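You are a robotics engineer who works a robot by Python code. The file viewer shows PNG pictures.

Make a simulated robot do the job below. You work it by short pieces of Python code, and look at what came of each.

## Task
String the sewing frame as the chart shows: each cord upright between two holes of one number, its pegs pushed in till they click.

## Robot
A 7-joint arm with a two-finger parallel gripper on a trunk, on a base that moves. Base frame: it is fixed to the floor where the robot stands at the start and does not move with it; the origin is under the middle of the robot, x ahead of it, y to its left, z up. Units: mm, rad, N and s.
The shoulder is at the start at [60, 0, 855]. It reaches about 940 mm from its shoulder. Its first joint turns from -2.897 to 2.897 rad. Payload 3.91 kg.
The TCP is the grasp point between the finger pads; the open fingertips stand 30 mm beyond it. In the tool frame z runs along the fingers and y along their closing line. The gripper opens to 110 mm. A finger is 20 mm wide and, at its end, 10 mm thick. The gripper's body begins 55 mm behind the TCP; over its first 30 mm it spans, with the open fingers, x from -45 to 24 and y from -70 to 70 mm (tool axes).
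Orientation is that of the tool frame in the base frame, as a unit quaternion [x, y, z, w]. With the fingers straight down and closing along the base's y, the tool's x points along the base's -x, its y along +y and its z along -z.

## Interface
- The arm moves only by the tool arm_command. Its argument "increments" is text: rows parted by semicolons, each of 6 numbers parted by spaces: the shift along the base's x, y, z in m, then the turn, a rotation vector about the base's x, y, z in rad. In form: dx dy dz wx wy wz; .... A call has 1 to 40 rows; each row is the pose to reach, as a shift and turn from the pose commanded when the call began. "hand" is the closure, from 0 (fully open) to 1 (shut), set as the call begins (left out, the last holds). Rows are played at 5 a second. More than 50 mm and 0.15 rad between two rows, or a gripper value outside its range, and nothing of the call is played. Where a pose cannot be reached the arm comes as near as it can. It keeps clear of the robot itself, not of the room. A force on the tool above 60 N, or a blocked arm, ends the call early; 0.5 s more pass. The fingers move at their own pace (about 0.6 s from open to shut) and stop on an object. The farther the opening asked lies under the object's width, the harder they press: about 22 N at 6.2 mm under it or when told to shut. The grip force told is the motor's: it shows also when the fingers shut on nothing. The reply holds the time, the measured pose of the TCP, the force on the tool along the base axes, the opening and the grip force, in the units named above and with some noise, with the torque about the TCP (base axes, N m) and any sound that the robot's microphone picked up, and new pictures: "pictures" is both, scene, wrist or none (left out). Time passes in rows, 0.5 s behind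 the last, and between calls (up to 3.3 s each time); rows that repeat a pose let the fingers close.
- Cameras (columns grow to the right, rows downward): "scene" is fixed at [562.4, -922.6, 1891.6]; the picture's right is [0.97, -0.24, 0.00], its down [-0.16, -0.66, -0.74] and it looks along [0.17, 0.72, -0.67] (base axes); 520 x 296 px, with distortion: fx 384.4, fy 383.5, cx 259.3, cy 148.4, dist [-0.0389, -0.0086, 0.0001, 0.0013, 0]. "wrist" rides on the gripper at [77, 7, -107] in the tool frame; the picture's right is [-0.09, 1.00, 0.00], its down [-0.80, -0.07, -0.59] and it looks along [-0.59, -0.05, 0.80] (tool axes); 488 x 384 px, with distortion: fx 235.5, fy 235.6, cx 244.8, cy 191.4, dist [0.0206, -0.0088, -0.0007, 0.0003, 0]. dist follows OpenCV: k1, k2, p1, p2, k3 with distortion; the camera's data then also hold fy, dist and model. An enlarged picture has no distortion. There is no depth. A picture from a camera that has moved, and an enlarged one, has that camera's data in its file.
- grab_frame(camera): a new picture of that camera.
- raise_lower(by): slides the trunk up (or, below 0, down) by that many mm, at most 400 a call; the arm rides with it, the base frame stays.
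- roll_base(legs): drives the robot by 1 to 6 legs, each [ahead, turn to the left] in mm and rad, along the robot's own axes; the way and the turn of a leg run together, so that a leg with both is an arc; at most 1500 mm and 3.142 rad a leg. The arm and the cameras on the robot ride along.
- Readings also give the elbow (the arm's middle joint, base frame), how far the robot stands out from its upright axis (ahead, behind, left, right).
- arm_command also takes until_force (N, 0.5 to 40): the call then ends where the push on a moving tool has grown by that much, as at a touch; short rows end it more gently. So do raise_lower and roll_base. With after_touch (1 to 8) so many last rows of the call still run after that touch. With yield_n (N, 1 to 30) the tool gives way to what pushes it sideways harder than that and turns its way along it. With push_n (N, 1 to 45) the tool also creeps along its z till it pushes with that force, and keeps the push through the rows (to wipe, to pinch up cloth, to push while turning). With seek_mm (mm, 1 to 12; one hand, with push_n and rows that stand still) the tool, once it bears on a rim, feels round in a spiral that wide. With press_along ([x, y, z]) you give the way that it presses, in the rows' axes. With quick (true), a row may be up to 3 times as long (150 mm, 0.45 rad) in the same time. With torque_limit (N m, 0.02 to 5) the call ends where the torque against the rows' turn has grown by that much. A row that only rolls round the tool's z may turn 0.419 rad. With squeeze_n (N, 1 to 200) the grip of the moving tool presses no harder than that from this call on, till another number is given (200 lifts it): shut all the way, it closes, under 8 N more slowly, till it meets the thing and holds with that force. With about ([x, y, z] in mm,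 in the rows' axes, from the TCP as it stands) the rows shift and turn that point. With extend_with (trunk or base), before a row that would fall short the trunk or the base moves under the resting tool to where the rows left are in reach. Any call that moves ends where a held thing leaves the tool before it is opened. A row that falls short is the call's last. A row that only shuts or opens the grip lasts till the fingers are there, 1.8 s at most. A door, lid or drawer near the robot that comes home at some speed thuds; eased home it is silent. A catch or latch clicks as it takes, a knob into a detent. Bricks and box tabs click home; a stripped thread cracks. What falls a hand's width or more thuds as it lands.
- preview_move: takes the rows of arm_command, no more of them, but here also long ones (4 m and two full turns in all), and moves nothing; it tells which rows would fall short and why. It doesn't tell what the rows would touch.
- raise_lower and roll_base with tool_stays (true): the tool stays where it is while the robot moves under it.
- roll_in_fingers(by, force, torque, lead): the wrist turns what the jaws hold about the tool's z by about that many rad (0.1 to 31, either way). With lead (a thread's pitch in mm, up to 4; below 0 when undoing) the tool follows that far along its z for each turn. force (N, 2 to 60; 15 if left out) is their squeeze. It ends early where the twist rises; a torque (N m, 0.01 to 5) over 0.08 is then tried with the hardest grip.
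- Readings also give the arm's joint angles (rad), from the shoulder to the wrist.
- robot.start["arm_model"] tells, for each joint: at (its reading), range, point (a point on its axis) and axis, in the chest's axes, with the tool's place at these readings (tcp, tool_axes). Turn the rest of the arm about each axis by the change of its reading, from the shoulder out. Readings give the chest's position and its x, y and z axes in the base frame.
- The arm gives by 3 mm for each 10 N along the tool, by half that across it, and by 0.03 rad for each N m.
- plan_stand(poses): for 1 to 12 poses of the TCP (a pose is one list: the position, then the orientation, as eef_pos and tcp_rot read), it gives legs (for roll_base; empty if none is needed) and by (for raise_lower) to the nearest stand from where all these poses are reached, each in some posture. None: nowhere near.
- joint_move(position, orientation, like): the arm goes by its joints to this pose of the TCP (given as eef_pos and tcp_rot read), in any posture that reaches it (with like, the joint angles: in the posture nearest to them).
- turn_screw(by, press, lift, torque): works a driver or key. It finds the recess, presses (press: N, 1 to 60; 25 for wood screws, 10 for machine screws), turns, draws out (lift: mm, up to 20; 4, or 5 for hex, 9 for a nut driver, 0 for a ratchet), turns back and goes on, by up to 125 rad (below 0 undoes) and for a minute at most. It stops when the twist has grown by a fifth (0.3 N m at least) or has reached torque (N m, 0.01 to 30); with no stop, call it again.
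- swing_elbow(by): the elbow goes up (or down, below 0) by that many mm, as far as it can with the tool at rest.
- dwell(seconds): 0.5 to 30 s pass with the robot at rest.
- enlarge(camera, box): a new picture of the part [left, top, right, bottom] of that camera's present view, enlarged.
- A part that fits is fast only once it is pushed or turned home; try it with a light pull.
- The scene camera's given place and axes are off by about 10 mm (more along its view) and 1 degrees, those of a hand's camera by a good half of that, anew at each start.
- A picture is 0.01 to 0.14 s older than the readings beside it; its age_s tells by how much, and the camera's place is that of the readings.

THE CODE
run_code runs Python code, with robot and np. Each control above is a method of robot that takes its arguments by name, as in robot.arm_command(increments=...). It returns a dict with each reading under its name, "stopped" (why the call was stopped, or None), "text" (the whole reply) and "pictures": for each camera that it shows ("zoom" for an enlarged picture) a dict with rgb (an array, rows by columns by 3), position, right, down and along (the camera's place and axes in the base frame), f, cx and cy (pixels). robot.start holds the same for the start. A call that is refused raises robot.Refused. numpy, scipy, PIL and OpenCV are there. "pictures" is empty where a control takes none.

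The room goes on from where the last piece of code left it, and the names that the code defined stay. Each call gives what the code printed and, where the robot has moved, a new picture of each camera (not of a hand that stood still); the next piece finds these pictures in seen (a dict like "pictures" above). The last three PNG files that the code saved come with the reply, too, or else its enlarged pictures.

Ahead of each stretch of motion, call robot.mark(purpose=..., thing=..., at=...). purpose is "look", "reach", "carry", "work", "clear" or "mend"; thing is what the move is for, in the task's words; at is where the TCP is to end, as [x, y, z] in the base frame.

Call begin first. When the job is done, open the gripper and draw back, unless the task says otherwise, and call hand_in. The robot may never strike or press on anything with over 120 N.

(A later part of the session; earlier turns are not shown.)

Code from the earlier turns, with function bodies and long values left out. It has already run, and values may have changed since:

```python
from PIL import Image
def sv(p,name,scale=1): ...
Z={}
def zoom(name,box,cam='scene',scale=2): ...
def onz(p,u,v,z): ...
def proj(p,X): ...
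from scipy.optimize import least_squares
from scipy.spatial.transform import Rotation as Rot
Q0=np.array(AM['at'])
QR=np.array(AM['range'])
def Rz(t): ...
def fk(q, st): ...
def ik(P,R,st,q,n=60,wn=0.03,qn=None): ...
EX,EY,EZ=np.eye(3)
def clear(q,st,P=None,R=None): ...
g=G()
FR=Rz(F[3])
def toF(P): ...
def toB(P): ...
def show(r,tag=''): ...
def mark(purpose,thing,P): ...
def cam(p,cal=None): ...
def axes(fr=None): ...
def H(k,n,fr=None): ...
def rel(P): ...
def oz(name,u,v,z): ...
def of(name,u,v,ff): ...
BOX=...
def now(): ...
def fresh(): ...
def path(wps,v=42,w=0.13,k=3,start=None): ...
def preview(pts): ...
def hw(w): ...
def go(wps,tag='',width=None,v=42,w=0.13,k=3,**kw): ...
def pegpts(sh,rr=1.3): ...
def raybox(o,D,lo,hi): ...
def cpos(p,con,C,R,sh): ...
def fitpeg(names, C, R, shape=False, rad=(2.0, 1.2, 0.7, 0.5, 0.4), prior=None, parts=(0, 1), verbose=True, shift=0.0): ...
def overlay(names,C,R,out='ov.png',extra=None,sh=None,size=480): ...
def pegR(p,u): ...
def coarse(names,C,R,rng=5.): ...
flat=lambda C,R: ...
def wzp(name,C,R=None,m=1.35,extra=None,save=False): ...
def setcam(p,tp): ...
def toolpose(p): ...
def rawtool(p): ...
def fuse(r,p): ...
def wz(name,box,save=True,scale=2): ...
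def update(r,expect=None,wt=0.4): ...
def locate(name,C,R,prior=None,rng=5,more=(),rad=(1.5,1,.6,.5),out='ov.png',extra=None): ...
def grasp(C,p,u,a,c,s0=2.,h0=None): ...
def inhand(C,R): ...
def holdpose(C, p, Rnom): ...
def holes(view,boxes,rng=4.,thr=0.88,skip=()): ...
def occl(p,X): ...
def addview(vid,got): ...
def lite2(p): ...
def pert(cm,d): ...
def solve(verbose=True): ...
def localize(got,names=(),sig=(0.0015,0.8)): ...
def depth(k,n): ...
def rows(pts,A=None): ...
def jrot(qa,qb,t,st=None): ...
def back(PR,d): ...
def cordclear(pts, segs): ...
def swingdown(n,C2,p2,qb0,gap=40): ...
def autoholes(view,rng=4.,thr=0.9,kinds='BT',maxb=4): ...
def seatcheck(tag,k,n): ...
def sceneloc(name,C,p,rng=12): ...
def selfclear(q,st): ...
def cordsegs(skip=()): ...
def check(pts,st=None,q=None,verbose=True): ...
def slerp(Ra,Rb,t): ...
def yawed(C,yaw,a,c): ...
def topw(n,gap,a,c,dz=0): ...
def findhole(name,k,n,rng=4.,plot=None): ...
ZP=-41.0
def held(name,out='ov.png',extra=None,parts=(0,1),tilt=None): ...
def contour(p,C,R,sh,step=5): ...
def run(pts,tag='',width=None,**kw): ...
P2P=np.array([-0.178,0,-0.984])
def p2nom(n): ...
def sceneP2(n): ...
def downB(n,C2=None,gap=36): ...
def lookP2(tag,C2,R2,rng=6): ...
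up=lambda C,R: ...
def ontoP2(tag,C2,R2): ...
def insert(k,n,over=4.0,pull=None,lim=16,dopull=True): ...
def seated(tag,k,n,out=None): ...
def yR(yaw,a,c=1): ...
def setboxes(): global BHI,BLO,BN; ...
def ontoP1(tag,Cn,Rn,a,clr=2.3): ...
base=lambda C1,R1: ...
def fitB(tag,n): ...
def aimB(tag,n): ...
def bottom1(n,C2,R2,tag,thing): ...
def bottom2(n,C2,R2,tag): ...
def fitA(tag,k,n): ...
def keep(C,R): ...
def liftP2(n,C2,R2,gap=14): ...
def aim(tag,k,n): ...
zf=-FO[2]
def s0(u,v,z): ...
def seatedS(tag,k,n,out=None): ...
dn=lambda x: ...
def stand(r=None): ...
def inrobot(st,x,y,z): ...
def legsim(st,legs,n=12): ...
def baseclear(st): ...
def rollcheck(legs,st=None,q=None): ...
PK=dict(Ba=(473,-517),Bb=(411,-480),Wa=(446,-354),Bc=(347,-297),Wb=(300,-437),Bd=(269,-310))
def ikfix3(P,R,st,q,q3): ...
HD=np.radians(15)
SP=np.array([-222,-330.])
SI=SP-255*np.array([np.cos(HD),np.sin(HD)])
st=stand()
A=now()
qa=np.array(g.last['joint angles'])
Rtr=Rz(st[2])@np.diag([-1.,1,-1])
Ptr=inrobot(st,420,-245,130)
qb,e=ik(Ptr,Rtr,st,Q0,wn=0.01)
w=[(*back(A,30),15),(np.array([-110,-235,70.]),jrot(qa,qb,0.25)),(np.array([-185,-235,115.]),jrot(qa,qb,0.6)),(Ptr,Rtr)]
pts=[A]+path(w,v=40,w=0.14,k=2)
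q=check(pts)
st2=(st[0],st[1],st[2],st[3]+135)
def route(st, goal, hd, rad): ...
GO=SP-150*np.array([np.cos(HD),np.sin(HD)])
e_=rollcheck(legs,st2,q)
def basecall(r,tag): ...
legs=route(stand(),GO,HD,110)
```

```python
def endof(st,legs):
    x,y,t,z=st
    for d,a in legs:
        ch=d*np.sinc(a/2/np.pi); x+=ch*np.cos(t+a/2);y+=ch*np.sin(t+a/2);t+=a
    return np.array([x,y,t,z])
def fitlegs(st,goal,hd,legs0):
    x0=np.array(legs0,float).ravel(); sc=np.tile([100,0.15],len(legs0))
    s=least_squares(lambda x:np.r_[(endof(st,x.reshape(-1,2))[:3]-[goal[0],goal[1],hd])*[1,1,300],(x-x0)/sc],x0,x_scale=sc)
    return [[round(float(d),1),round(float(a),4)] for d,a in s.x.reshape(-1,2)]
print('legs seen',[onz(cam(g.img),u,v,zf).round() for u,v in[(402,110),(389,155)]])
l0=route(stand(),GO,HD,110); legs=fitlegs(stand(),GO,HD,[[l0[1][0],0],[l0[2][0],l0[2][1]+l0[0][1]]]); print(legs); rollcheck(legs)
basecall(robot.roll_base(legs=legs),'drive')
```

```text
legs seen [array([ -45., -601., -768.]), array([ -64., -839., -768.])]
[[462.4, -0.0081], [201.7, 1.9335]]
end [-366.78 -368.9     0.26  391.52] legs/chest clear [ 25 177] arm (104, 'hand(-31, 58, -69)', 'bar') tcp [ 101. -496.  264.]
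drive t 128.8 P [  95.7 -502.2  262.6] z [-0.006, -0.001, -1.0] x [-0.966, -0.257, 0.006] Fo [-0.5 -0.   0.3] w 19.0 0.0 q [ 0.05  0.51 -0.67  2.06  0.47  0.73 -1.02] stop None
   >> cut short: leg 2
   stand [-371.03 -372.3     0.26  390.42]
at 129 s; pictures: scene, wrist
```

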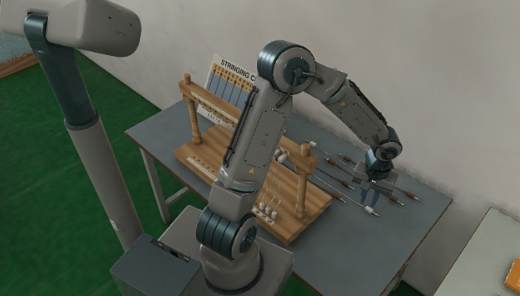

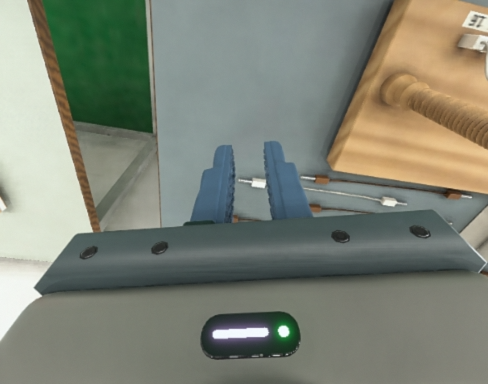

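```python
print(g.last['text'])
PEG={}
for nm,C_ in PK.items():
    src='s1'; PEG[nm]=sceneloc(src,(C_[0]-2,C_[1]-3),-EY,rng=10)
ims=[]
for nm in PK:
    overlay(['s1'],*PEG[nm],'t.png',size=240); ims.append(np.array(Image.open('t.png')))
Image.fromarray(np.hstack(ims)).save('ov.png')
st=stand(); qa=np.array(g.last['joint angles'])
Cn,Rn=PEG['Wb']; Gn=grasp(Cn,Rn[:,0],EZ,20,1,s0=1.5,h0=-1.2); pre=back(Gn,55)
for q3 in(0,0.3,0.5):
    qb,e=ikfix3(*pre,st,[0.3,1,0,1.3,-0.3,0.8,-1.4],q3); print(q3,qb.round(2),round(e,1),min(clear(qa*(1-t)+qb*t,st) for t in np.linspace(0,1,15)),clear(qb,st))
    print([fk(qa*(1-t)+qb*t,st)[0].round().tolist() for t in(.25,.5,.75)])
    check(path([Gn],v=20,start=pre),q=qb)
pts=path([pre],v=40,k=2); check(pts)
```

```text
clock: 128.8
eef_pos: [1029.1, -305.5, 1030.8]
tcp_rot: [-0.398, 0.917, -0.001, -0.003]
ft_force: [-0.4, -0.3, 0.3]
ft_torque: [-0.01, -0.03, 0.03]
gripper_width: 19.0
grasp_force: 0.0
joint angles: [0.047, 0.513, -0.672, 2.059, 0.469, 0.73, -1.019]
elbow: [774.2, -269.4, 1475.0]
trunk travel left (down, up): [-605.0, 5.0]
robot x, y, heading: [560.8, -440.7, 0.818]
stands out: [477.0, 255.0, 258.0, 304.0]
chest position: [564.6, -443.1, 1158.6]
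chest axes: [[0.6837, 0.7297, -0.0001], [-0.7297, 0.6837, -0.0001], [-0.0001, 0.0001, 1.0]]
cut short: leg 2
C [ 463.62 -519.67  -41.  ] axis [-0.003, -1.0, 0.0] y [1.0, -0.003, 0.0] sd [0.24 0.31 0.1 ] [0.2 0.2 1.7] rms 0.30  shifts []
C [ 402.52 -482.39  -41.  ] axis [0.006, -1.0, 0.0] y [1.0, 0.006, 0.0] sd [0.24 0.3  0.1 ] [0.2 0.2 1.7] rms 0.28  shifts []
C [ 438.15 -356.29  -41.  ] axis [-0.0, -1.0, 0.0] y [1.0, -0.0, 0.0] sd [0.25 0.29 0.1 ] [0.2 0.2 1.8] rms 0.18  shifts []
C [ 339.54 -301.01  -41.  ] axis [0.026, -1.0, 0.0] y [1.0, 0.026, 0.0] sd [0.25 0.32 0.1 ] [0.2 0.2 1.8] rms 0.25  shifts []
C [ 293.4 -439.5  -41. ] axis [-0.002, -1.0, 0.0] y [1.0, -0.002, 0.0] sd [0.21 0.24 0.1 ] [0.2 0.2 1.4] rms 0.15  shifts []
C [ 262.09 -313.13  -41.  ] axis [0.009, -1.0, 0.0] y [1.0, 0.009, 0.0] sd [0.25 0.33 0.1 ] [0.2 0.2 1.8] rms 0.27  shifts []
0 [ 0.23  1.21  0.    1.3  -0.54  0.72 -1.12] 0.0 (53, 'fore', 'postR') (53, 'fore', 'postR')
[[148.0, -495.0, 218.0], [201.0, -476.0, 163.0], [251.0, -447.0, 100.0]]
rows 6 q [ 0.26  1.33 -0.01  1.22 -0.56  0.68 -1.12] err 0 margin 0.73 dq 0.03 q6min 0.68 self 275 (30, 'fore', 'postR')
0.3 [ 0.41  1.23  0.3   1.3  -0.91  0.84 -0.92] 0.0 (72, 'fore', 'postR') (72, 'fore', 'postR')
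[[138.0, -490.0, 209.0], [185.0, -470.0, 148.0], [238.0, -441.0, 87.0]]
rows 6 q [ 0.41  1.34  0.25  1.22 -0.91  0.79 -0.94] err 0 margin 0.72 dq 0.03 q6min 0.79 self 263 (58, 'fore', 'postR')
0.5 [ 0.53  1.28  0.5   1.3  -1.12  0.95 -0.84] 0.2 (78, 'fore', 'postR') (81, 'fore', 'bar')
[[129.0, -485.0, 200.0], [172.0, -463.0, 135.0], [227.0, -434.0, 76.0]]
rows 6 q [ 0.51  1.38  0.43  1.22 -1.11  0.88 -0.86] err 0 margin 0.68 dq 0.03 q6min 0.88 self 252 (58, 'hand(-31, 58, -69)', 'board')
rows 13 q [ 0.01  1.25 -0.39  1.3   0.03  0.66 -1.48] err 0 margin 0.52 dq 0.09 q6min 0.63 self 153 (33, 'fore', 'postR')
at 129 s; pictures: t.png, ov.png
```

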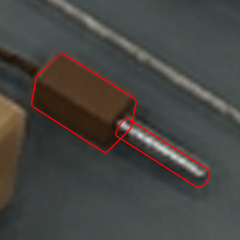

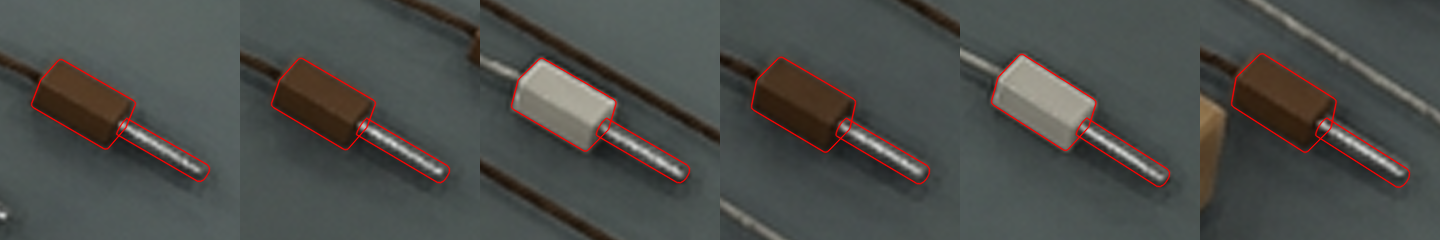

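```python
def jmove(PR,qb,tag):
    r=robot.joint_move(position=[float(x) for x in toB(PR[0])],orientation=[float(x) for x in Rot.from_matrix(FR@PR[1]).as_quat()],like=[float(x) for x in qb])
    g.cmd=None; update(r); show(r,tag); print('   off',(g.meas[0]-PR[0]).round(2),'elbow',toF(r['elbow']).round(0),'chest z %.0f'%stand()[3]); return r
pre=back(Gn,62); qb,e=ikfix3(*pre,st,[0.3,1,0,1.3,-0.3,0.8,-1.4],0.35)
mark('reach','peg of the fourth white cord',Gn[0]); r=jmove(pre,qb,'to Wb')
Cn,Rn=locate('v30',Cn,Rn,flat,rng=8)
check(path([grasp(Cn,Rn[:,0],EZ,20,1)],v=20))
```

```text
to Wb t 131.3 P [ 293.8 -409.    44.2] z [0.0, -0.344, -0.939] x [-0.007, -0.939, 0.344] Fo [-0.3 -0.4 -0.3] w 19.0 0.1 q [ 0.43  1.23  0.34  1.3  -0.95  0.87 -0.9 ] stop None
   off [-0.08  0.68 -0.29] elbow [  53. -407.  487.] chest z 393
C [ 292.79 -439.25  -41.51] axis [-0.002, -1.0, 0.0] y [1.0, -0.002, 0.0] sd [0.02 0.04 0.35] [0.2 0.2 0.1] rms 0.28  shifts []
   in tool [-0.8   0.61 90.71] [ 0.94 -0.01  0.34]
rows 7 q [ 0.43  1.35  0.28  1.22 -0.95  0.8  -0.92] err 0 margin 0.71 dq 0.03 q6min 0.80 self 260 (57, 'hand(-31, 58, -69)', 'board')
at 131 s; pictures: scene, wrist, ov.png
```

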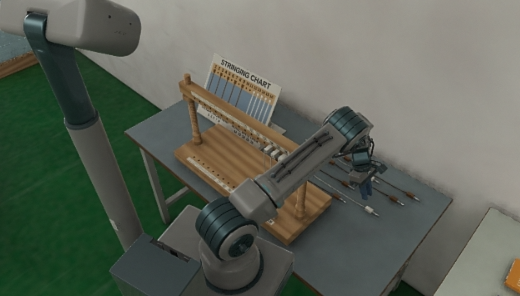

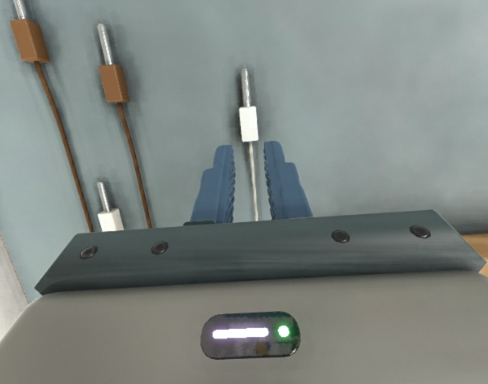

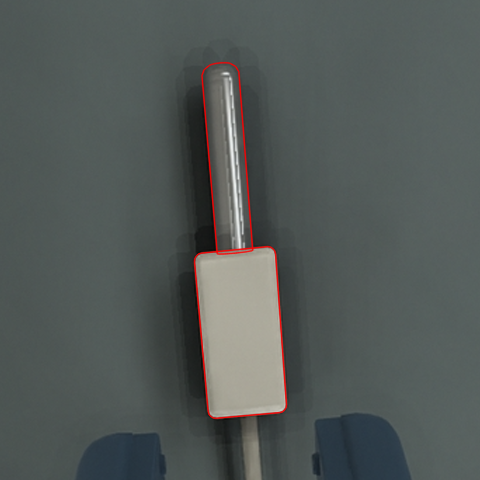

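```python
Cn,Rn=ontoP1('v31',Cn,Rn,20)
def liftpath(Cn,a,endf,endl=-440):
    A=now(); f0,l0=Cn[:2]; yaw=np.degrees(np.arctan2((A[1]@g.hR[:,0])[1],(A[1]@g.hR[:,0])[0]))
    l1=min(l0+40,-350) if l0<-350 else l0-20
    w=[(A[0]+[0,0,30],A[1]),yawed([f0,(l0+l1)/2,150],yaw,a,1),(*yawed([f0,l1,265],yaw+5,a,1),32),(*yawed([f0-15,min(l1,-370),312],yaw+10,a,1),26),yawed([endf,endl,312],-55,a,1)]
    return [A,A]+path(w,v=42,w=0.13,k=4)
def carrypath(n,a,start=None,gap=17):
    l=H('T',n)[1]; A=start or now(); C0=A[0]+A[1]@g.hC
    w=[yawed([min(-45,C0[0]-10),-400,308],-45,a,1),yawed([-60,-320,304],-30,a,1),yawed([-56,l-40,298],-4,a,1),(*topw(n,54,a,1,6),22),(*topw(n,32,a,1),12),(*topw(n,gap,a,1),12)]
    return path(w,v=40,w=0.13,k=5,start=A)
def backlegs(st):
    d=np.array([np.cos(st[2]),np.sin(st[2])]); return [[float(round((SI-st[:2])@d,1)),0.]]
pts=liftpath(Cn,20,90); q=check(pts); preview(pts)
lg=backlegs(stand()); print(lg); e_=rollcheck(lg,q=q)
p2=carrypath(13,20,start=fk(q,e_)[:2]); q2=check(p2,st=e_,q=q)
```

```text
onto peg t 132.8 P [ 293.3 -432.4  -14. ] z [0.0, -0.344, -0.939] x [0.005, -0.939, 0.344] Fo [-0.3  0.6  0.6] w 26.1 0.1 q [ 0.44  1.35  0.3   1.22 -0.97  0.8  -0.92] stop None
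   >> joints allow a turn about the tool's z of: [5.061, -2.094]
   off [ 0.1  -1.75  0.47] [-0.12  0.04  0.41] elbow [  61. -415.  442.] chest z 393
C [ 293.45 -439.49  -41.02] axis [-0.002, -1.0, -0.001] y [1.0, -0.002, 0.001] sd [0.02 0.06 0.26] [0.2 0.2 0.1] rms 0.30  shifts []
   in tool [-2.24 -0.55 27.95] [0.94 0.01 0.34]
   residual [ 0.58  1.23 -0.1 ]
rows 21 q [ 0.81  0.17  0.54  2.25 -0.65  0.63 -1.7 ] err 0 margin 0.32 dq 0.16 q6min 0.63 self 168 (59, 'hand(-31, 58, -69)', 'board')
preview: every row is in reach
[[-100.8, 0.0]]
end [-467.76 -398.04    0.26  392.82] legs/chest clear [ 25 194] arm (61, 'hand(-31, -58, -69)', 'postR') tcp [ -12. -460.  339.]
rows 18 q [ 0.18  0.39  0.69  2.15 -0.91  0.6  -1.7 ] err 0 margin 0.16 dq 0.07 q6min 0.54 self 150 (81, 'hand(10, -30, -69)', 'cords')
at 133 s; pictures: scene, wrist, ov.png
```

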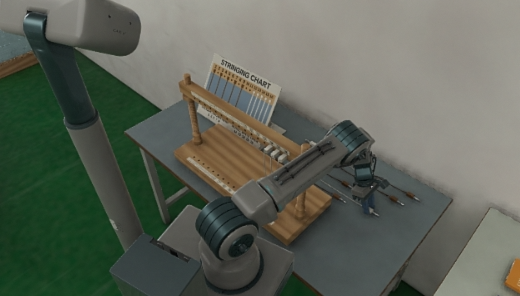

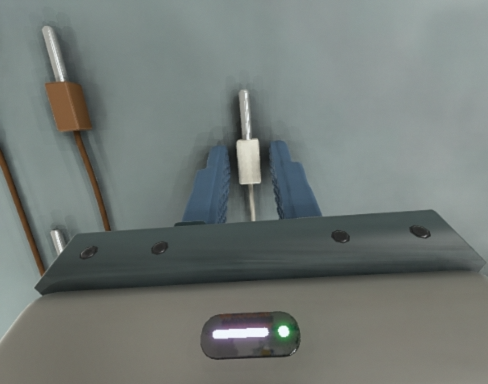

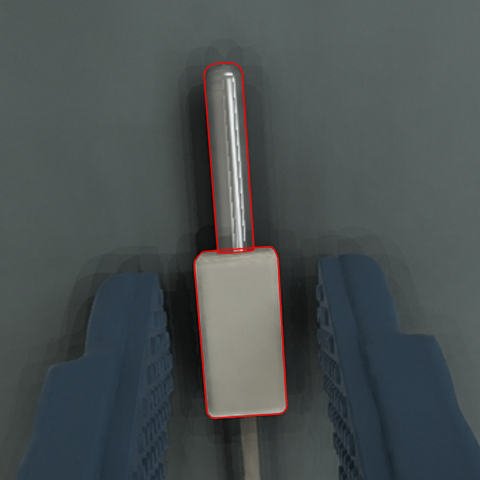

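```python
def carrypath(n,a,start=None,gap=17):
    l=H('T',n)[1]; A=start or now(); C0=A[0]+A[1]@g.hC
    w=[yawed([min(-52,C0[0]-10),-410,310],-45,a,1),yawed([-64,-330,306],-30,a,1),yawed([-56,l-40,298],-4,a,1),(*topw(n,54,a,1,6),22),(*topw(n,32,a,1),12),(*topw(n,gap,a,1),12)]
    return path(w,v=40,w=0.13,k=5,start=A)
mark('carry','fourth white cord to top hole 13',topw(13,17,20,1)[0]); r=run(pts,'lift',width=0); assert 12<r['gripper_width']<14.5
basecall(robot.roll_base(legs=backlegs(stand())),'reverse')
p2=carrypath(13,20); check(p2); preview(p2)
```

```text
lift t 137.7 P [  84.7 -432.2  339.4] z [0.191, -0.285, -0.939] x [0.538, -0.77, 0.343] Fo [-0.4  0.4 -0.2] w 13.0 21.6 q [ 0.92  0.18  0.66  2.24 -0.68  0.66 -1.67] stop None
   >> joints allow a turn about the tool's z of: [4.887, -1.745]
   off [-1.43  1.59  0.55] [-0.15  0.35 -0.16] elbow [-220. -400.  757.] chest z 392
reverse t 139.6 P [  -8.8 -458.6  340.2] z [0.195, -0.281, -0.94] x [0.536, -0.772, 0.342] Fo [-0.1 -0.   0.4] w 13.0 21.9 q [ 0.92  0.18  0.66  2.25 -0.68  0.65 -1.67] stop None
   stand [-464.66 -398.03    0.26  392.82]
rows 18 q [ 0.24  0.4   0.77  2.15 -0.95  0.63 -1.66] err 0 margin 0.13 dq 0.08 q6min 0.53 self 144 (81, 'hand(10, -30, -69)', 'cords')
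preview: every row is in reach
at 141 s; pictures: scene, wrist
```

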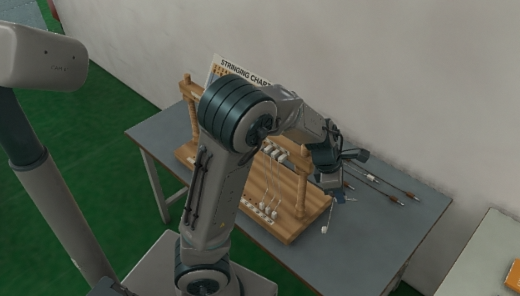

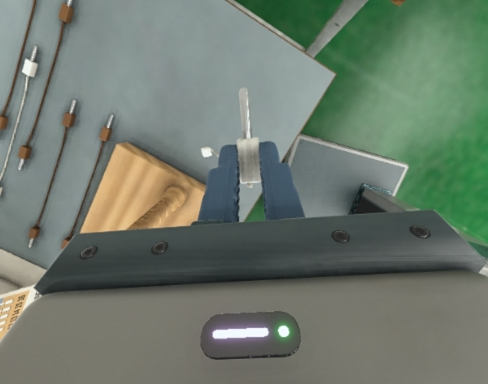

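```python
P,Rt=now(); rear=P+Rt@(g.hC-17*g.hR[:,0]); print('below',rear,proj(cam(g.img),rear-EZ*283))
for i in range(3):
    r=robot.grab_frame(camera='wrist'); p=r['pictures']['wrist']; sv(p,'g%d.png'%i); print(r['text'],r['taken'])
print(onz(cam(g.img),208,152,rear[2]-283))
```

```text
below [ -14.67 -451.16  312.93] [[251.28 145.69]]
taken 
taken 
taken 
[  48.81 -401.15   29.93]
at 146 s; pictures: g0.png, g1.png, g2.png
```

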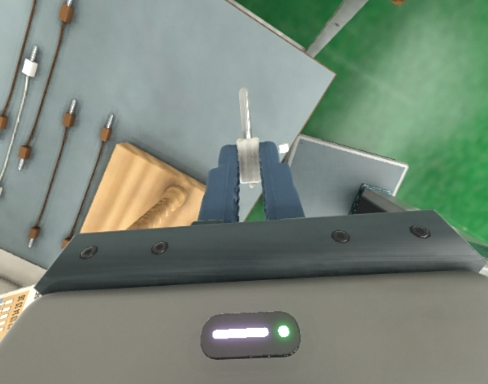

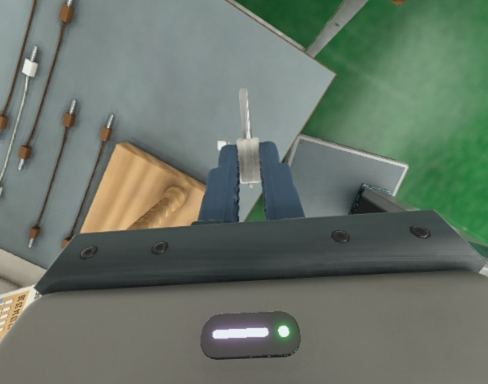

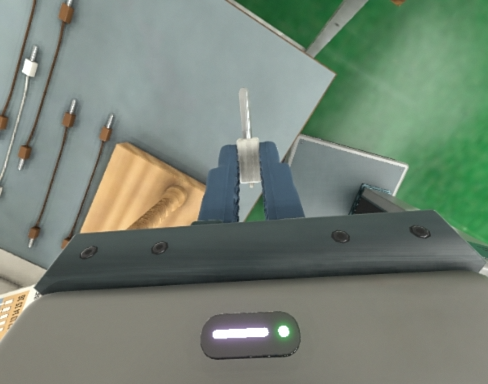

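```python
A=now(); C0=A[0]+A[1]@g.hC
pts=path([yawed([C0[0]-15,C0[1]+5,270],-52,20,1)],v=14,k=2); pts+=[pts[-1]]*2; check(pts)
r=run(pts,'calm')
P,Rt=now(); rear=P+Rt@(g.hC-17*g.hR[:,0])
zoom('s18',[280,180,380,260])
```

```text
rows 8 q [ 0.81  0.23  0.55  2.35 -0.86  0.52 -1.52] err 0 margin 0.22 dq 0.05 q6min 0.52 self 135 (79, 'hand(-31, -58, -69)', 'bar')
calm t 151.5 P [ -24.1 -454.4  297.7] z [0.212, -0.268, -0.94] x [0.579, -0.74, 0.342] Fo [ 1.2 -0.7 -0.9] w 13.0 21.9 q [ 0.86  0.23  0.61  2.35 -0.86  0.54 -1.52] stop None
   >> mean force: [-0.3, 0.09, -0.05] | joints allow a turn about the tool's z of: [6.283, -1.745]
   off [0.27 0.41 0.94] [0.18 0.05 0.01] elbow [-297. -431.  752.] chest z 393
s18 (295, 520, 3) {'f': 1403.5, 'cx': 0.5, 'cy': -115.8}
at 152 s; pictures: scene, wrist, s18.png
```

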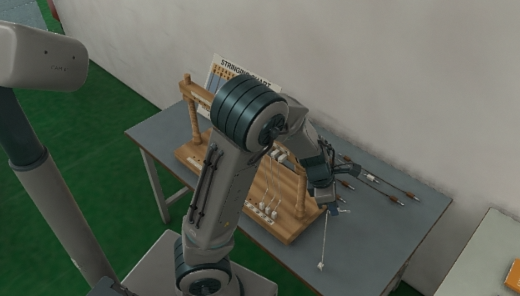

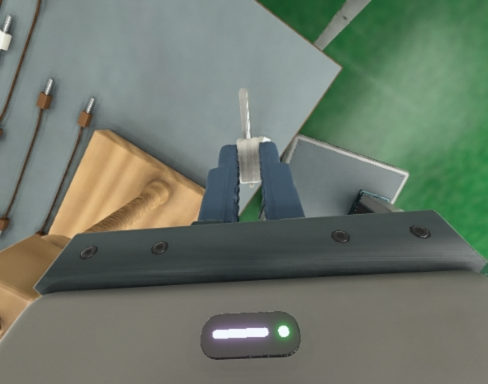

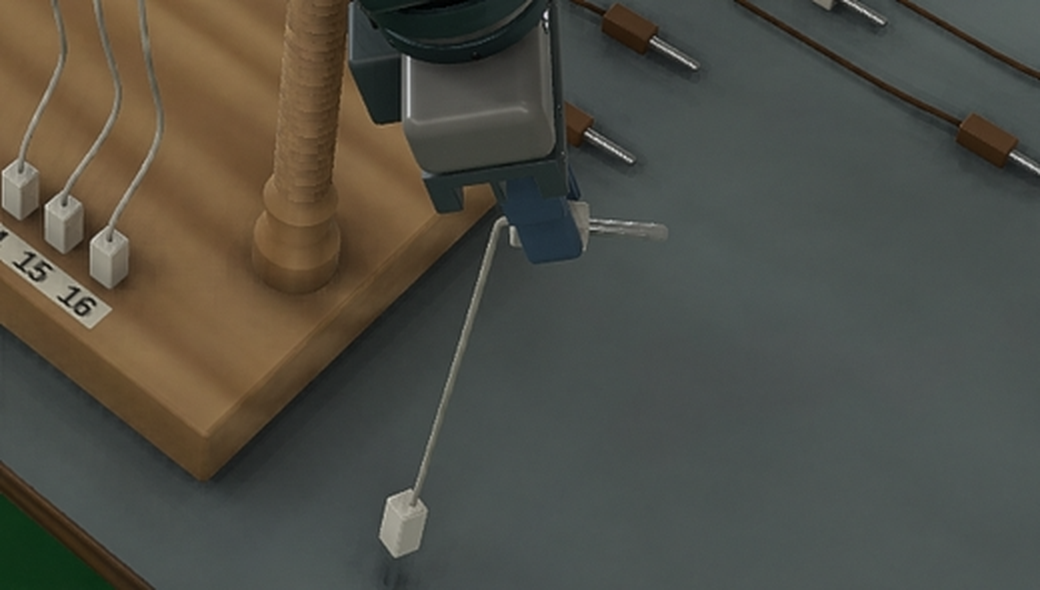

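```python
C2x=oz('s18',403,523,-8.); print(C2x,rear)
def carrypath(n,a,start=None,gap=17,via=None):
    l=H('T',n)[1]; A=start or now(); C0=A[0]+A[1]@g.hC
    w=[] if via is None else [(*via,14)]
    w+=[yawed([-56,-405,279],-45,a,1),yawed([-60,-330,281],-30,a,1),yawed([-54,l-40,281],-4,a,1),(*topw(n,52,a,1,1),22),(*topw(n,32,a,1),12),(*topw(n,gap,a,1),12)]
    return path(w,v=38,w=0.13,k=5.4,start=A)
def path(wps,v=42,w=0.13,k=3,start=None):
    A=start or now(); T=[0];Ps=[A[0]];Rs=[A[1]]
    for B in wps:
        vv=B[2] if len(B)>2 else v
        T.append(T[-1]+max(np.linalg.norm(B[0]-Ps[-1])/vv,np.linalg.norm(Rot.from_matrix(B[1]@Rs[-1].T).as_rotvec())/w,1e-3)); Ps.append(np.array(B[0],float));Rs.append(B[1])
    from scipy.spatial.transform import Slerp
    n=max(1,int(np.ceil(T[-1]+k-1e-6))); sc=(n-k)/T[-1] if n>k else 1; T=np.array(T)*sc
    sl=Slerp(T,Rot.from_matrix(np.array(Rs))); Ps=np.array(Ps); out=[]
    for i in range(1,n+1):
        ts=np.clip(i-(np.arange(24)+.5)/24*k,0,T[-1])
        out.append((np.array([np.interp(ts,T,Ps[:,j]).mean() for j in range(3)]),sl(ts).mean().as_matrix()))
    out[-1]=(Ps[-1],Rs[-1]); return out
C0=P+Rt@g.hC; via=yawed([C0[0]+0.8*(C2x[0]-rear[0]),C0[1]+0.8*(C2x[1]-rear[1]),273],-50,20,1)
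p2=carrypath(13,20,via=via); check(p2); preview(p2)
r=run(p2,'carry'); C,R=aimB('v32',13); zoom('s17',[215,190,301.7,239.3])
```

```text
[  -6.24 -411.07   -8.  ] [ -30.25 -446.29  270.83]
rows 21 q [ 0.23  0.4   0.75  2.15 -0.94  0.62 -1.67] err 0 margin 0.10 dq 0.07 q6min 0.49 self 130 (67, 'hand(10, -58, -69)', 'postR')
preview: every row is in reach
carry t 161.0 P [ -20.  -133.9  302.1] z [0.345, -0.004, -0.938] x [0.938, -0.005, 0.345] Fo [ 0.6  1.1 -1. ] w 13.0 22.0 q [ 0.34  0.44  0.88  2.15 -1.02  0.68 -1.61] stop None
   >> joints allow a turn about the tool's z of: [6.283, -1.571]
   off [ 1.23  0.87 -0.67] [-0.03 -0.05 -0.3 ] elbow [-224. -368.  727.] chest z 393
   holes [('T13', 0.87, 0.23, -2.28), ('T12', 0.9, 0.57, -1.77), ('T11', 0.91, 0.22, -0.3)]
   holes [('B12', 0.99, 0.6, -0.35), ('B11', 0.98, 0.61, -0.06), ('B10', 0.99, 0.58, 0.2), ('B9', 0.99, 0.56, 0.46), ('B8', 0.99, 0.53, 0.72), ('B7', 0.97, 0.5, 0.87), ('B6', 0.97, 0.47, 1.16), ('B5', 0.96, 0.45, 1.44), ('B4', 0.96, 0.43, 1.72), ('B3', 0.96, 0.41, 2.0), ('B2', 0.96, 0.38, 2.26)]
   localized: shift [ 0.51 -0.74  0.25] [-0.    0.    0.46] rms 0.97
   free fit: offset from pick 0.50
   in tool [-1.55 -0.22 28.21] was [-2.24  0.   27.95]
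   hole-tip [14.69 -0.35  0.28] tilt deg [ 0.    0.05 -0.17]
s17 (295, 520, 3) {'f': 2284.8, 'cx': 265.8, 'cy': -248.1}
at 162 s; pictures: scene, wrist, ov.png, s17.png
```

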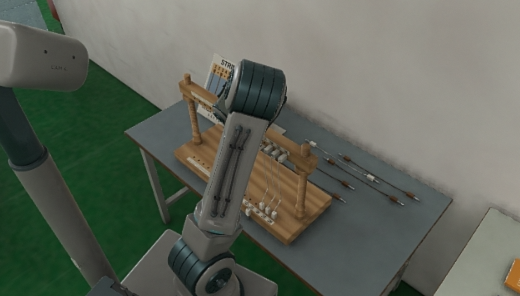

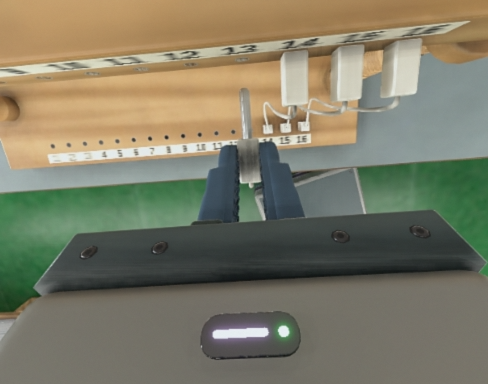

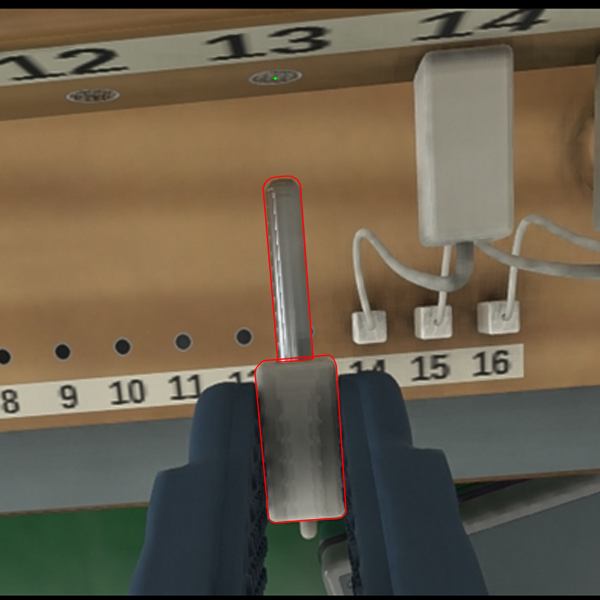

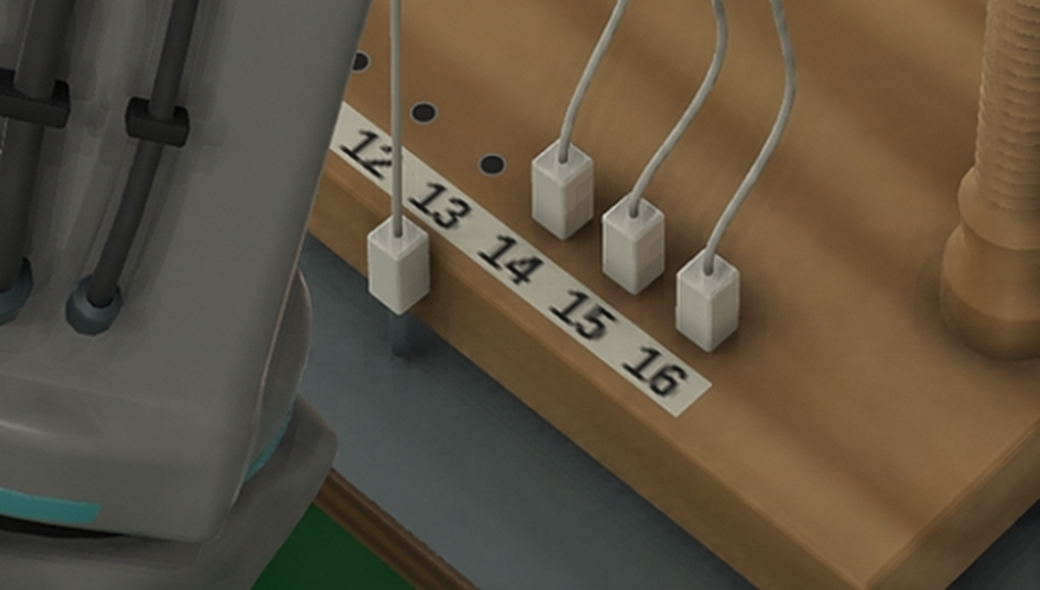

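```python
def localize(got,names=(),sig=((0.0015,0.0015,0.008),(2.,2.,0.8))):
    if not got: print('no holes'); return
    def rs(d):
        r=[]
        for k,n,nm,f in got: r+=list((proj(pert(cam(Z[nm]),d),H(k,n))[0]-f[2])/max(0.3,Z[nm]['f']*0.0005))
        return np.r_[r,d[:3]/sig[0],d[3:]/sig[1]]
    s=least_squares(rs,np.zeros(6),x_scale=[.002]*3+[1]*3,loss='soft_l1',f_scale=2); d=s.x
    o=cam(g.img)['position']; Rd=Rot.from_rotvec(d[:3]).as_matrix(); P,R=g.tp; old=P.copy()
    g.tp=(o+d[3:]+Rd@(P-o),Rd@R)
    for nm in set(list(names)+[x[2] for x in got]): setcam(Z[nm],g.tp)
    setcam(g.img,g.tp); print('   localized: shift',(g.tp[0]-old).round(2),(d[:3]*57.3).round(2),'rms %.2f'%np.std(s.fun))
C,R=aimB('v32',13)
r=insert('T',13,pull=2.6)
```

```text
holes [('T13', 0.89, -0.07, 0.48), ('T12', 0.91, -0.06, 0.24), ('T11', 0.9, -0.03, 0.13)]
   holes [('B12', 0.99, 0.07, -0.13), ('B11', 0.98, 0.13, -0.08), ('B10', 0.99, 0.11, -0.07), ('B9', 0.99, 0.11, -0.03), ('B8', 0.99, 0.09, 0.01), ('B7', 0.97, 0.0, -0.07), ('B6', 0.97, 0.0, -0.03), ('B5', 0.97, -0.02, 0.02), ('B4', 0.96, -0.02, 0.06), ('B3', 0.96, -0.01, 0.1), ('B2', 0.96, -0.03, 0.12)]
   localized: shift [-0.05 -0.   -0.08] [-0.   -0.02  0.02] rms 0.33
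   free fit: offset from pick -0.20
   in tool [-1.57 -0.22 28.2 ] was [-2.24  0.   27.95]
   hole-tip [14.74 -0.37  0.33] tilt deg [ 0.    0.07 -0.19]
insert T13 t 165.3 P [  24.7 -135.5  303.5] z [0.355, 0.002, -0.935] x [0.935, -0.004, 0.355] Fo [6.7 1.6 2.4] w 13.0 22.4 q [ 0.34  0.51  0.85  2.04 -1.03  0.7  -1.69] stop None
   >> joints allow a turn about the tool's z of: [6.283, -1.396] | heard: snap
   off [2.19 0.01 0.09] [ 0.13 -0.6  -0.14] elbow [-194. -370.  711.] chest z 392
   depth 29.9 lateral [-0.   -0.05  0.64]
at 165 s; pictures: scene, wrist, ov.png
```

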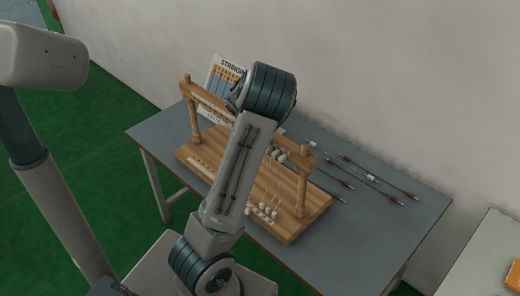

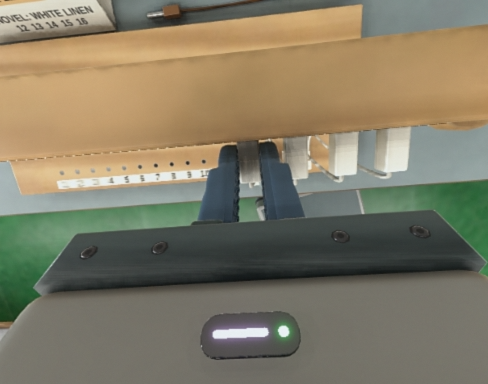

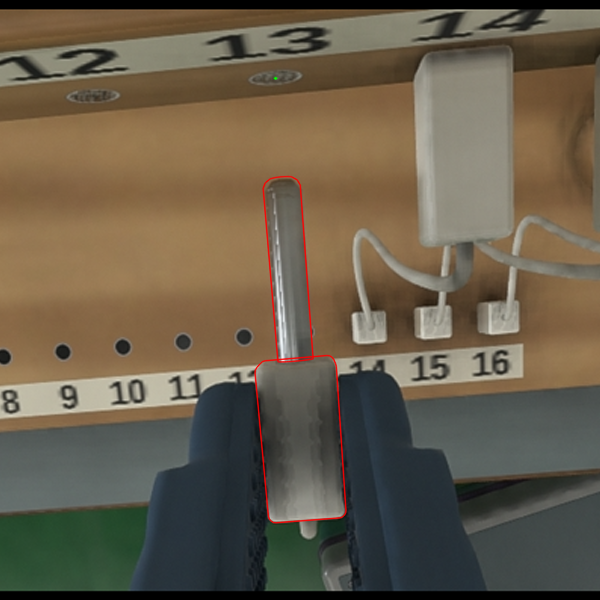

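```python
pts=[g.at(30),g.at(31.5)]; r=run(pts,'seat'); g.tp=g.meas; setcam(g.img,g.tp); g.cmd=pts[-1]
def insert(k,n,over=None,pull=None,lim=16):
    pull=pull or (2.6 if k=='T' else 2.0); over=over or (4.0 if k=='T' else 3.3)
    d=axes()[:,0] if k=='T' else -EZ; Hh=H(k,n); Rt=now()[1]
    y=axes()[:,1]*np.sign(Rt[:,1]@axes()[:,1]); Rt=Rot.from_rotvec(np.cross(Rt[:,1],y)).as_matrix()@Rt
    at=lambda dep: holdpose(Hh-d*(44-dep),d,Rt); g.at=at
    cur=(now()[0]+now()[1]@(g.hC+44*g.hR[:,0])-Hh)@d
    mark('work','push the peg into %s hole %d'%('top' if k=='T' else 'base',n),at(30)[0])
    ds=list(np.linspace(cur,-3,max(2,int(np.ceil((-3-cur)/4.5)))+1)[1:])+[0,3,7,12,17,22,26,30,30+over,30+over,30.5,30-pull,30.3]
    pts=[at(x) for x in ds]
    r=run(pts,'insert %s%d'%(k,n),until_force=lim); g.tp=g.meas; setcam(g.img,g.tp); depth(k,n)
    g.cmd=None if r['stopped'] else pts[-1]; g.inspts=pts; g.snap='snap' in r['text'] and not r['stopped']
    return r
pts,Gp=downB(13); q=check(pts); preview(pts); print(cordclear(pts[5:],cordsegs()+[([17,-135,276],[-40,-135,15])]))
```

```text
seat t 166.0 P [  24.8 -135.3  303.6] z [0.352, -0.004, -0.936] x [0.936, -0.005, 0.352] Fo [-0.9 -0.1  3.4] w 13.0 21.8 q [ 0.35  0.53  0.87  2.03 -1.04  0.72 -1.69] stop None
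   >> joints allow a turn about the tool's z of: [6.283, -1.396]
   off [-1.9   0.39  0.32] [-0.11 -0.39 -0.3 ] elbow [-192. -375.  708.] chest z 392
rows 15 q [-0.52  1.28  0.26  2.27 -2.29  1.48  0.14] err 0 margin 0.08 dq 0.35 q6min 0.59 self 4 (60, 'hand(10, -58, -69)', 'bar')
preview: every row is in reach
(35, 9, (5, 19, 25))
at 166 s; pictures: scene, wrist
```

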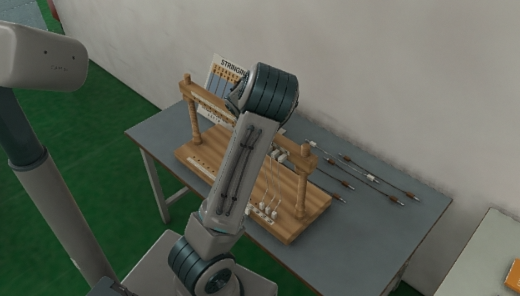

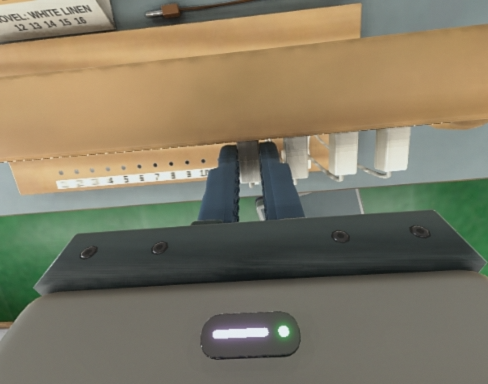

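```python
def downB(n,C2=None,gap=34,prof=((0.08,-42,295),(0.3,-70,200),(0.62,-84,105))):
    A=now(); C2=p2nom(n) if C2 is None else C2; Gp=grasp(C2,P2P,-EX,20,-1,s0=0,h0=-4.3); pre=back(Gp,gap); l=H('T',n)[1]
    w=[(A[0]+[-18,0,12],A[1],14)]
    for t,f_,z in prof: w.append((np.array([f_,l,z]),slerp(A[1],pre[1],t)))
    w.append(pre); return [A]+path(w,v=32,w=0.10,k=2),Gp
pts,Gp=downB(13); q=check(pts); preview(pts); print(cordclear(pts[5:],cordsegs()+[([17,-135,276],[-40,-135,15])]))
```

```text
rows 15 q [-0.49  1.29  0.28  2.26 -2.3   1.51  0.12] err 0 margin 0.15 dq 0.29 q6min 0.59 self 19 (56, 'hand(88, 7, -120)', 'cords')
preview: every row is in reach
(33, 9, (5, 19, 25))
at 166 s; pictures: scene, wrist
```

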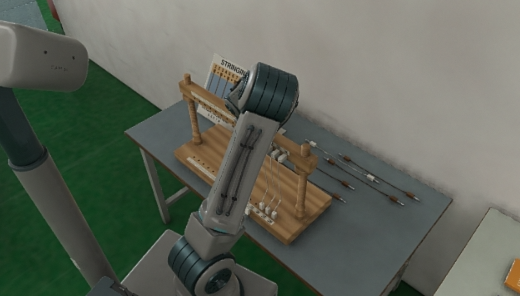

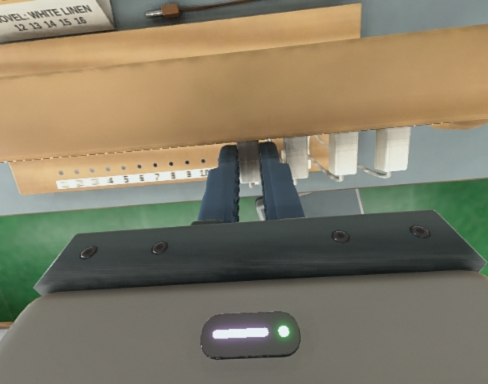

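```python
C2,R2=bottom1(13,p2nom(13),pegR(P2P,-EX),'v33','white')
```

```text
rows 15 q [-0.49  1.29  0.28  2.26 -2.3   1.51  0.12] err 0 margin 0.15 dq 0.29 q6min 0.59 self 19 (56, 'hand(88, 7, -120)', 'cords')
down t 169.6 P [ -96.3 -137.2   34.5] z [0.863, -0.008, -0.505] x [0.505, -0.004, 0.863] Fo [-0.7 -0.2 -0.5] w 20.2 0.0 q [-0.35  1.34  0.39  2.26 -2.35  1.62  0.03] stop None
   >> joints allow a turn about the tool's z of: [3.491, -4.363]
   off [-1.46 -2.08 -0.16] [-0.02  0.06 -0.41] elbow [-106. -155.  445.] chest z 393
   holes [('B12', 0.97, 0.12, 0.43), ('B11', 0.97, 0.21, 0.62), ('B10', 0.96, 0.17, 0.58), ('B9', 0.96, 0.18, 0.64), ('B8', 0.96, 0.17, 0.7)]
   localized: shift [-0.36 -0.32 -0.05] [0.   0.   0.11] rms 0.24
C [ -45.3  -136.75    4.8 ] axis [-0.157, -0.004, -0.988] y [-0.004, -1.0, 0.005] sd [0.19 0.03 0.25] [0.1 0.4 0.3] rms 0.35  shifts []
   in tool [ 0.24 -0.54 59.81] [-0.93  0.01  0.36]
at 170 s; pictures: scene, wrist, ov.png
```

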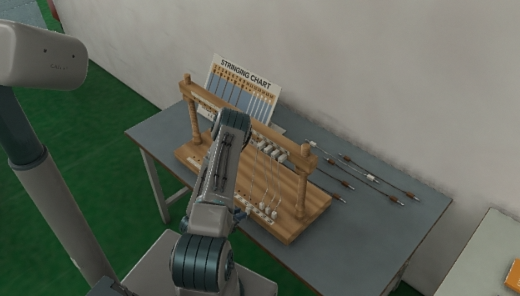

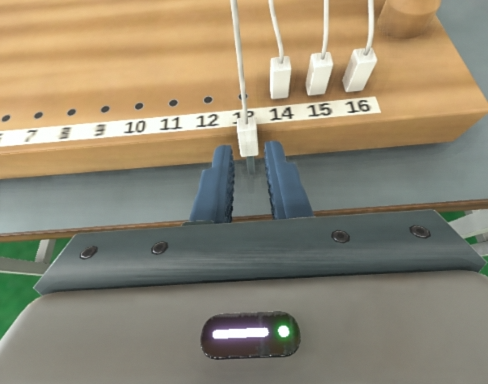

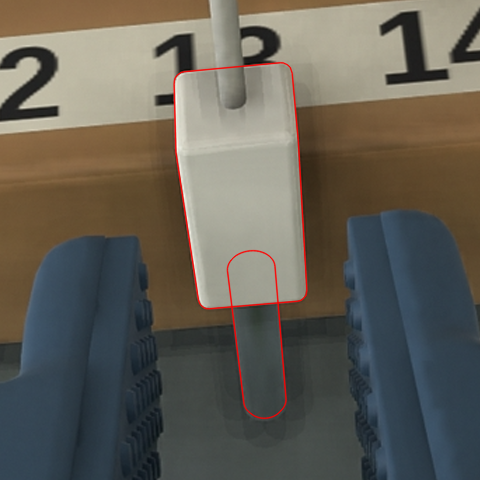

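```python
C,R=bottom2(13,C2,R2,'v33')
```

```text
onto P2 t 171.1 P [ -66.3 -134.    19.2] z [0.871, 0.004, -0.492] x [0.492, 0.004, 0.871] Fo [-0.9 -0.5 -0.6] w 23.9 0.0 q [-0.34  1.35  0.34  2.19 -2.41  1.56 -0.  ] stop None
   >> joints allow a turn about the tool's z of: [3.665, -4.712]
   off [ 0.66  2.79 -0.13] [ 0.21 -0.11  0.27] elbow [-100. -160.  440.] chest z 393
   holes [('B12', 0.98, -0.61, -0.84), ('B11', 0.98, -0.65, -0.73), ('B10', 0.96, -0.81, -0.84), ('B9', 0.96, -0.91, -0.84), ('B8', 0.96, -1.01, -0.84)]
   localized: shift [0.4  0.49 0.4 ] [ 0.02 -0.01 -0.01] rms 0.27
C [ -44.78 -136.71    4.1 ] axis [-0.166, -0.004, -0.986] y [-0.001, -1.0, 0.004] sd [0.13 0.02 0.2 ] [0.1 0.3 0.2] rms 0.59  shifts []
   in tool [-2.46  2.28 26.49] [-0.94  0.    0.34]
   residual [-0.28 -2.12 -1.03]
rows 10 q [-0.55  1.23  0.1   2.2  -2.32  1.48  0.15] err 0 margin 0.33 dq 0.04 q6min 1.48 self 39 (64, 'hand(10, -30, -69)', 'cords')
lift P2 t 173.6 P [ -24.9 -135.1   69. ] z [0.941, -0.003, -0.34] x [0.34, 0.002, 0.941] Fo [ 0.9 -0.4 -0.7] w 13.2 21.2 q [-0.39  1.25  0.25  2.2  -2.39  1.6   0.02] stop None
   >> joints allow a turn about the tool's z of: [3.491, -4.712]
   off [-0.5  -0.33 -1.6 ] [-0.2  -0.05 -0.06] elbow [-115. -153.  478.] chest z 392
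   holes [('B13', 0.97, 0.22, -0.18), ('B11', 0.97, 0.12, -0.07), ('B10', 0.96, -0.04, -0.12), ('B9', 0.96, -0.15, -0.06), ('B8', 0.96, -0.25, -0.01)]
   localized: shift [-0.12 -0.31  0.48] [ 0.02 -0.01  0.07] rms 0.25
   in tool [-3.45 -0.26 25.93] [-0.944, -0.001, 0.33] was [-2.46  0.   26.49] [-0.94, 0.0, 0.341]
   hole-tip [  1.88   0.44 -12.41] tilt deg [ 0.11 -0.63  0.  ]
at 174 s; pictures: scene, wrist, ov.png
```

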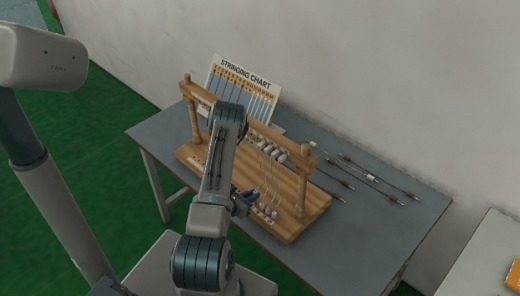

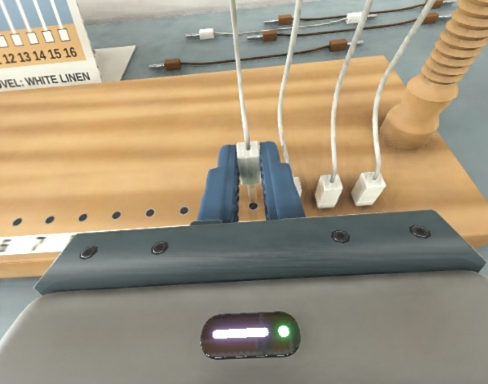

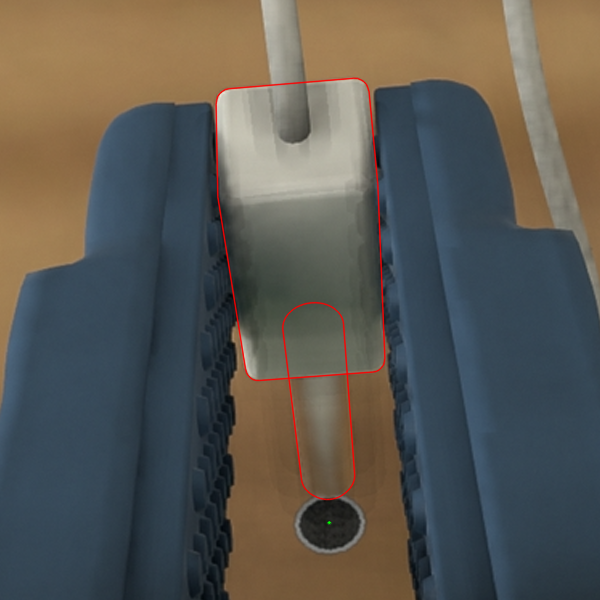

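```python
def tiperr(k,n):
    P,Rt=now(); e=axes().T@(H(k,n)-(P+Rt@(g.hC+44*g.hR[:,0]))); print('   hole-tip',e.round(2)); return e
def closein(tag,k,n,gap=3.5):
    d=axes()[:,0] if k=='T' else -EZ; Rt=now()[1]; y=axes()[:,1]*np.sign(Rt[:,1]@axes()[:,1]); Rt=Rot.from_rotvec(np.cross(Rt[:,1],y)).as_matrix()@Rt
    tg=holdpose(H(k,n)-d*(44+gap),d,Rt); mark('work','push the peg into %s hole %d'%('top' if k=='T' else 'base',n),tg[0]+d*(30+gap))
    mid=holdpose(H(k,n)-d*(44+gap+3.5),d,Rt)
    run([mid,tg],'close in'); g.tp=g.meas; setcam(g.img,g.tp)
    localize(autoholes(tag+'h',maxb=3,kinds='B')); return tiperr(k,n)
_insert=insert
def insert(k,n,over=None,pull=None,lim=16):
    pull=pull or (2.6 if k=='T' else 2.0); over=over or (4.0 if k=='T' else 3.3)
    d=axes()[:,0] if k=='T' else -EZ; Hh=H(k,n); Rt=now()[1]
    y=axes()[:,1]*np.sign(Rt[:,1]@axes()[:,1]); Rt=Rot.from_rotvec(np.cross(Rt[:,1],y)).as_matrix()@Rt
    at=lambda dep: holdpose(Hh-d*(44-dep),d,Rt); g.at=at
    cur=(now()[0]+now()[1]@(g.hC+44*g.hR[:,0])-Hh)@d
    mark('work','push the peg into %s hole %d'%('top' if k=='T' else 'base',n),at(30)[0])
    ds=(list(np.linspace(cur,-3,max(2,int(np.ceil((-3-cur)/4.5)))+1)[1:]) if cur<-6 else [cur*0.6])+[0,3,7,12,17,22,26,30,30+over,30+over,30.5,30-pull,30.3]
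    pts=[at(x) for x in ds]
    r=run(pts,'insert %s%d'%(k,n),until_force=lim); g.tp=g.meas; setcam(g.img,g.tp); depth(k,n)
    g.cmd=None if r['stopped'] else pts[-1]; g.inspts=pts; g.snap='snap' in r['text'] and not r['stopped']
    return r
e=closein('v34','B',13)
assert np.abs(e[:2]).max()<2.5
r=insert('B',13)
got=autoholes('v35h',maxb=2); localize(got); d_=[seated('x','B',n) for n in(16,15,14,13)]
```

```text
close in t 174.4 P [ -23.4 -135.4   61.3] z [0.944, -0.0, -0.329] x [0.329, 0.003, 0.944] Fo [0.5 0.5 0.5] w 12.8 21.8 q [-0.39  1.28  0.24  2.17 -2.39  1.61  0.03] stop None
   >> joints allow a turn about the tool's z of: [3.491, -4.887]
   off [ 0.47  0.39 -0.07] [-0.14 -0.1   0.06] elbow [-117. -150.  466.] chest z 392
   holes [('B11', 0.97, 0.32, -0.4), ('B10', 0.96, 0.22, -0.53), ('B9', 0.96, 0.18, -0.56), ('B8', 0.96, 0.14, -0.58)]
   localized: shift [ 0.15 -0.37  0.26] [ 0.01 -0.01 -0.1 ] rms 0.19
   hole-tip [-0.72  0.12 -3.73]
insert B13 t 177.5 P [ -23.2 -135.6   27.7] z [0.944, -0.006, -0.329] x [0.329, -0.001, 0.944] Fo [ 1.2 -1.1  0.4] w 12.8 22.0 q [-0.41  1.37  0.22  2.1  -2.4   1.61  0.05] stop None
   >> joints allow a turn about the tool's z of: [3.491, -4.538] | heard: snap
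   off [ 0.12 -0.14  0.6 ] [-0.    0.02 -0.21] elbow [-112. -141.  433.] chest z 392
   depth 29.7 lateral [ 0.1  -0.22  0.  ]
   holes [('B11', 0.97, 0.0, 0.52)]
   localized: shift [-0.45  0.02 -0.06] [-0.    0.    0.02] rms 0.08
   B16 depth 30.49 [-0.11 -0.71 13.51]
   B15 depth 29.99 [-0.23 -0.13 14.01]
   B14 depth 30.05 [-0.01 -0.27 13.95]
   B13 depth 30.23 [ 0.06 -0.14 13.77]
at 178 s; pictures: scene, wrist, 322_zoom.png, 323_zoom.png, 324_zoom.png
```

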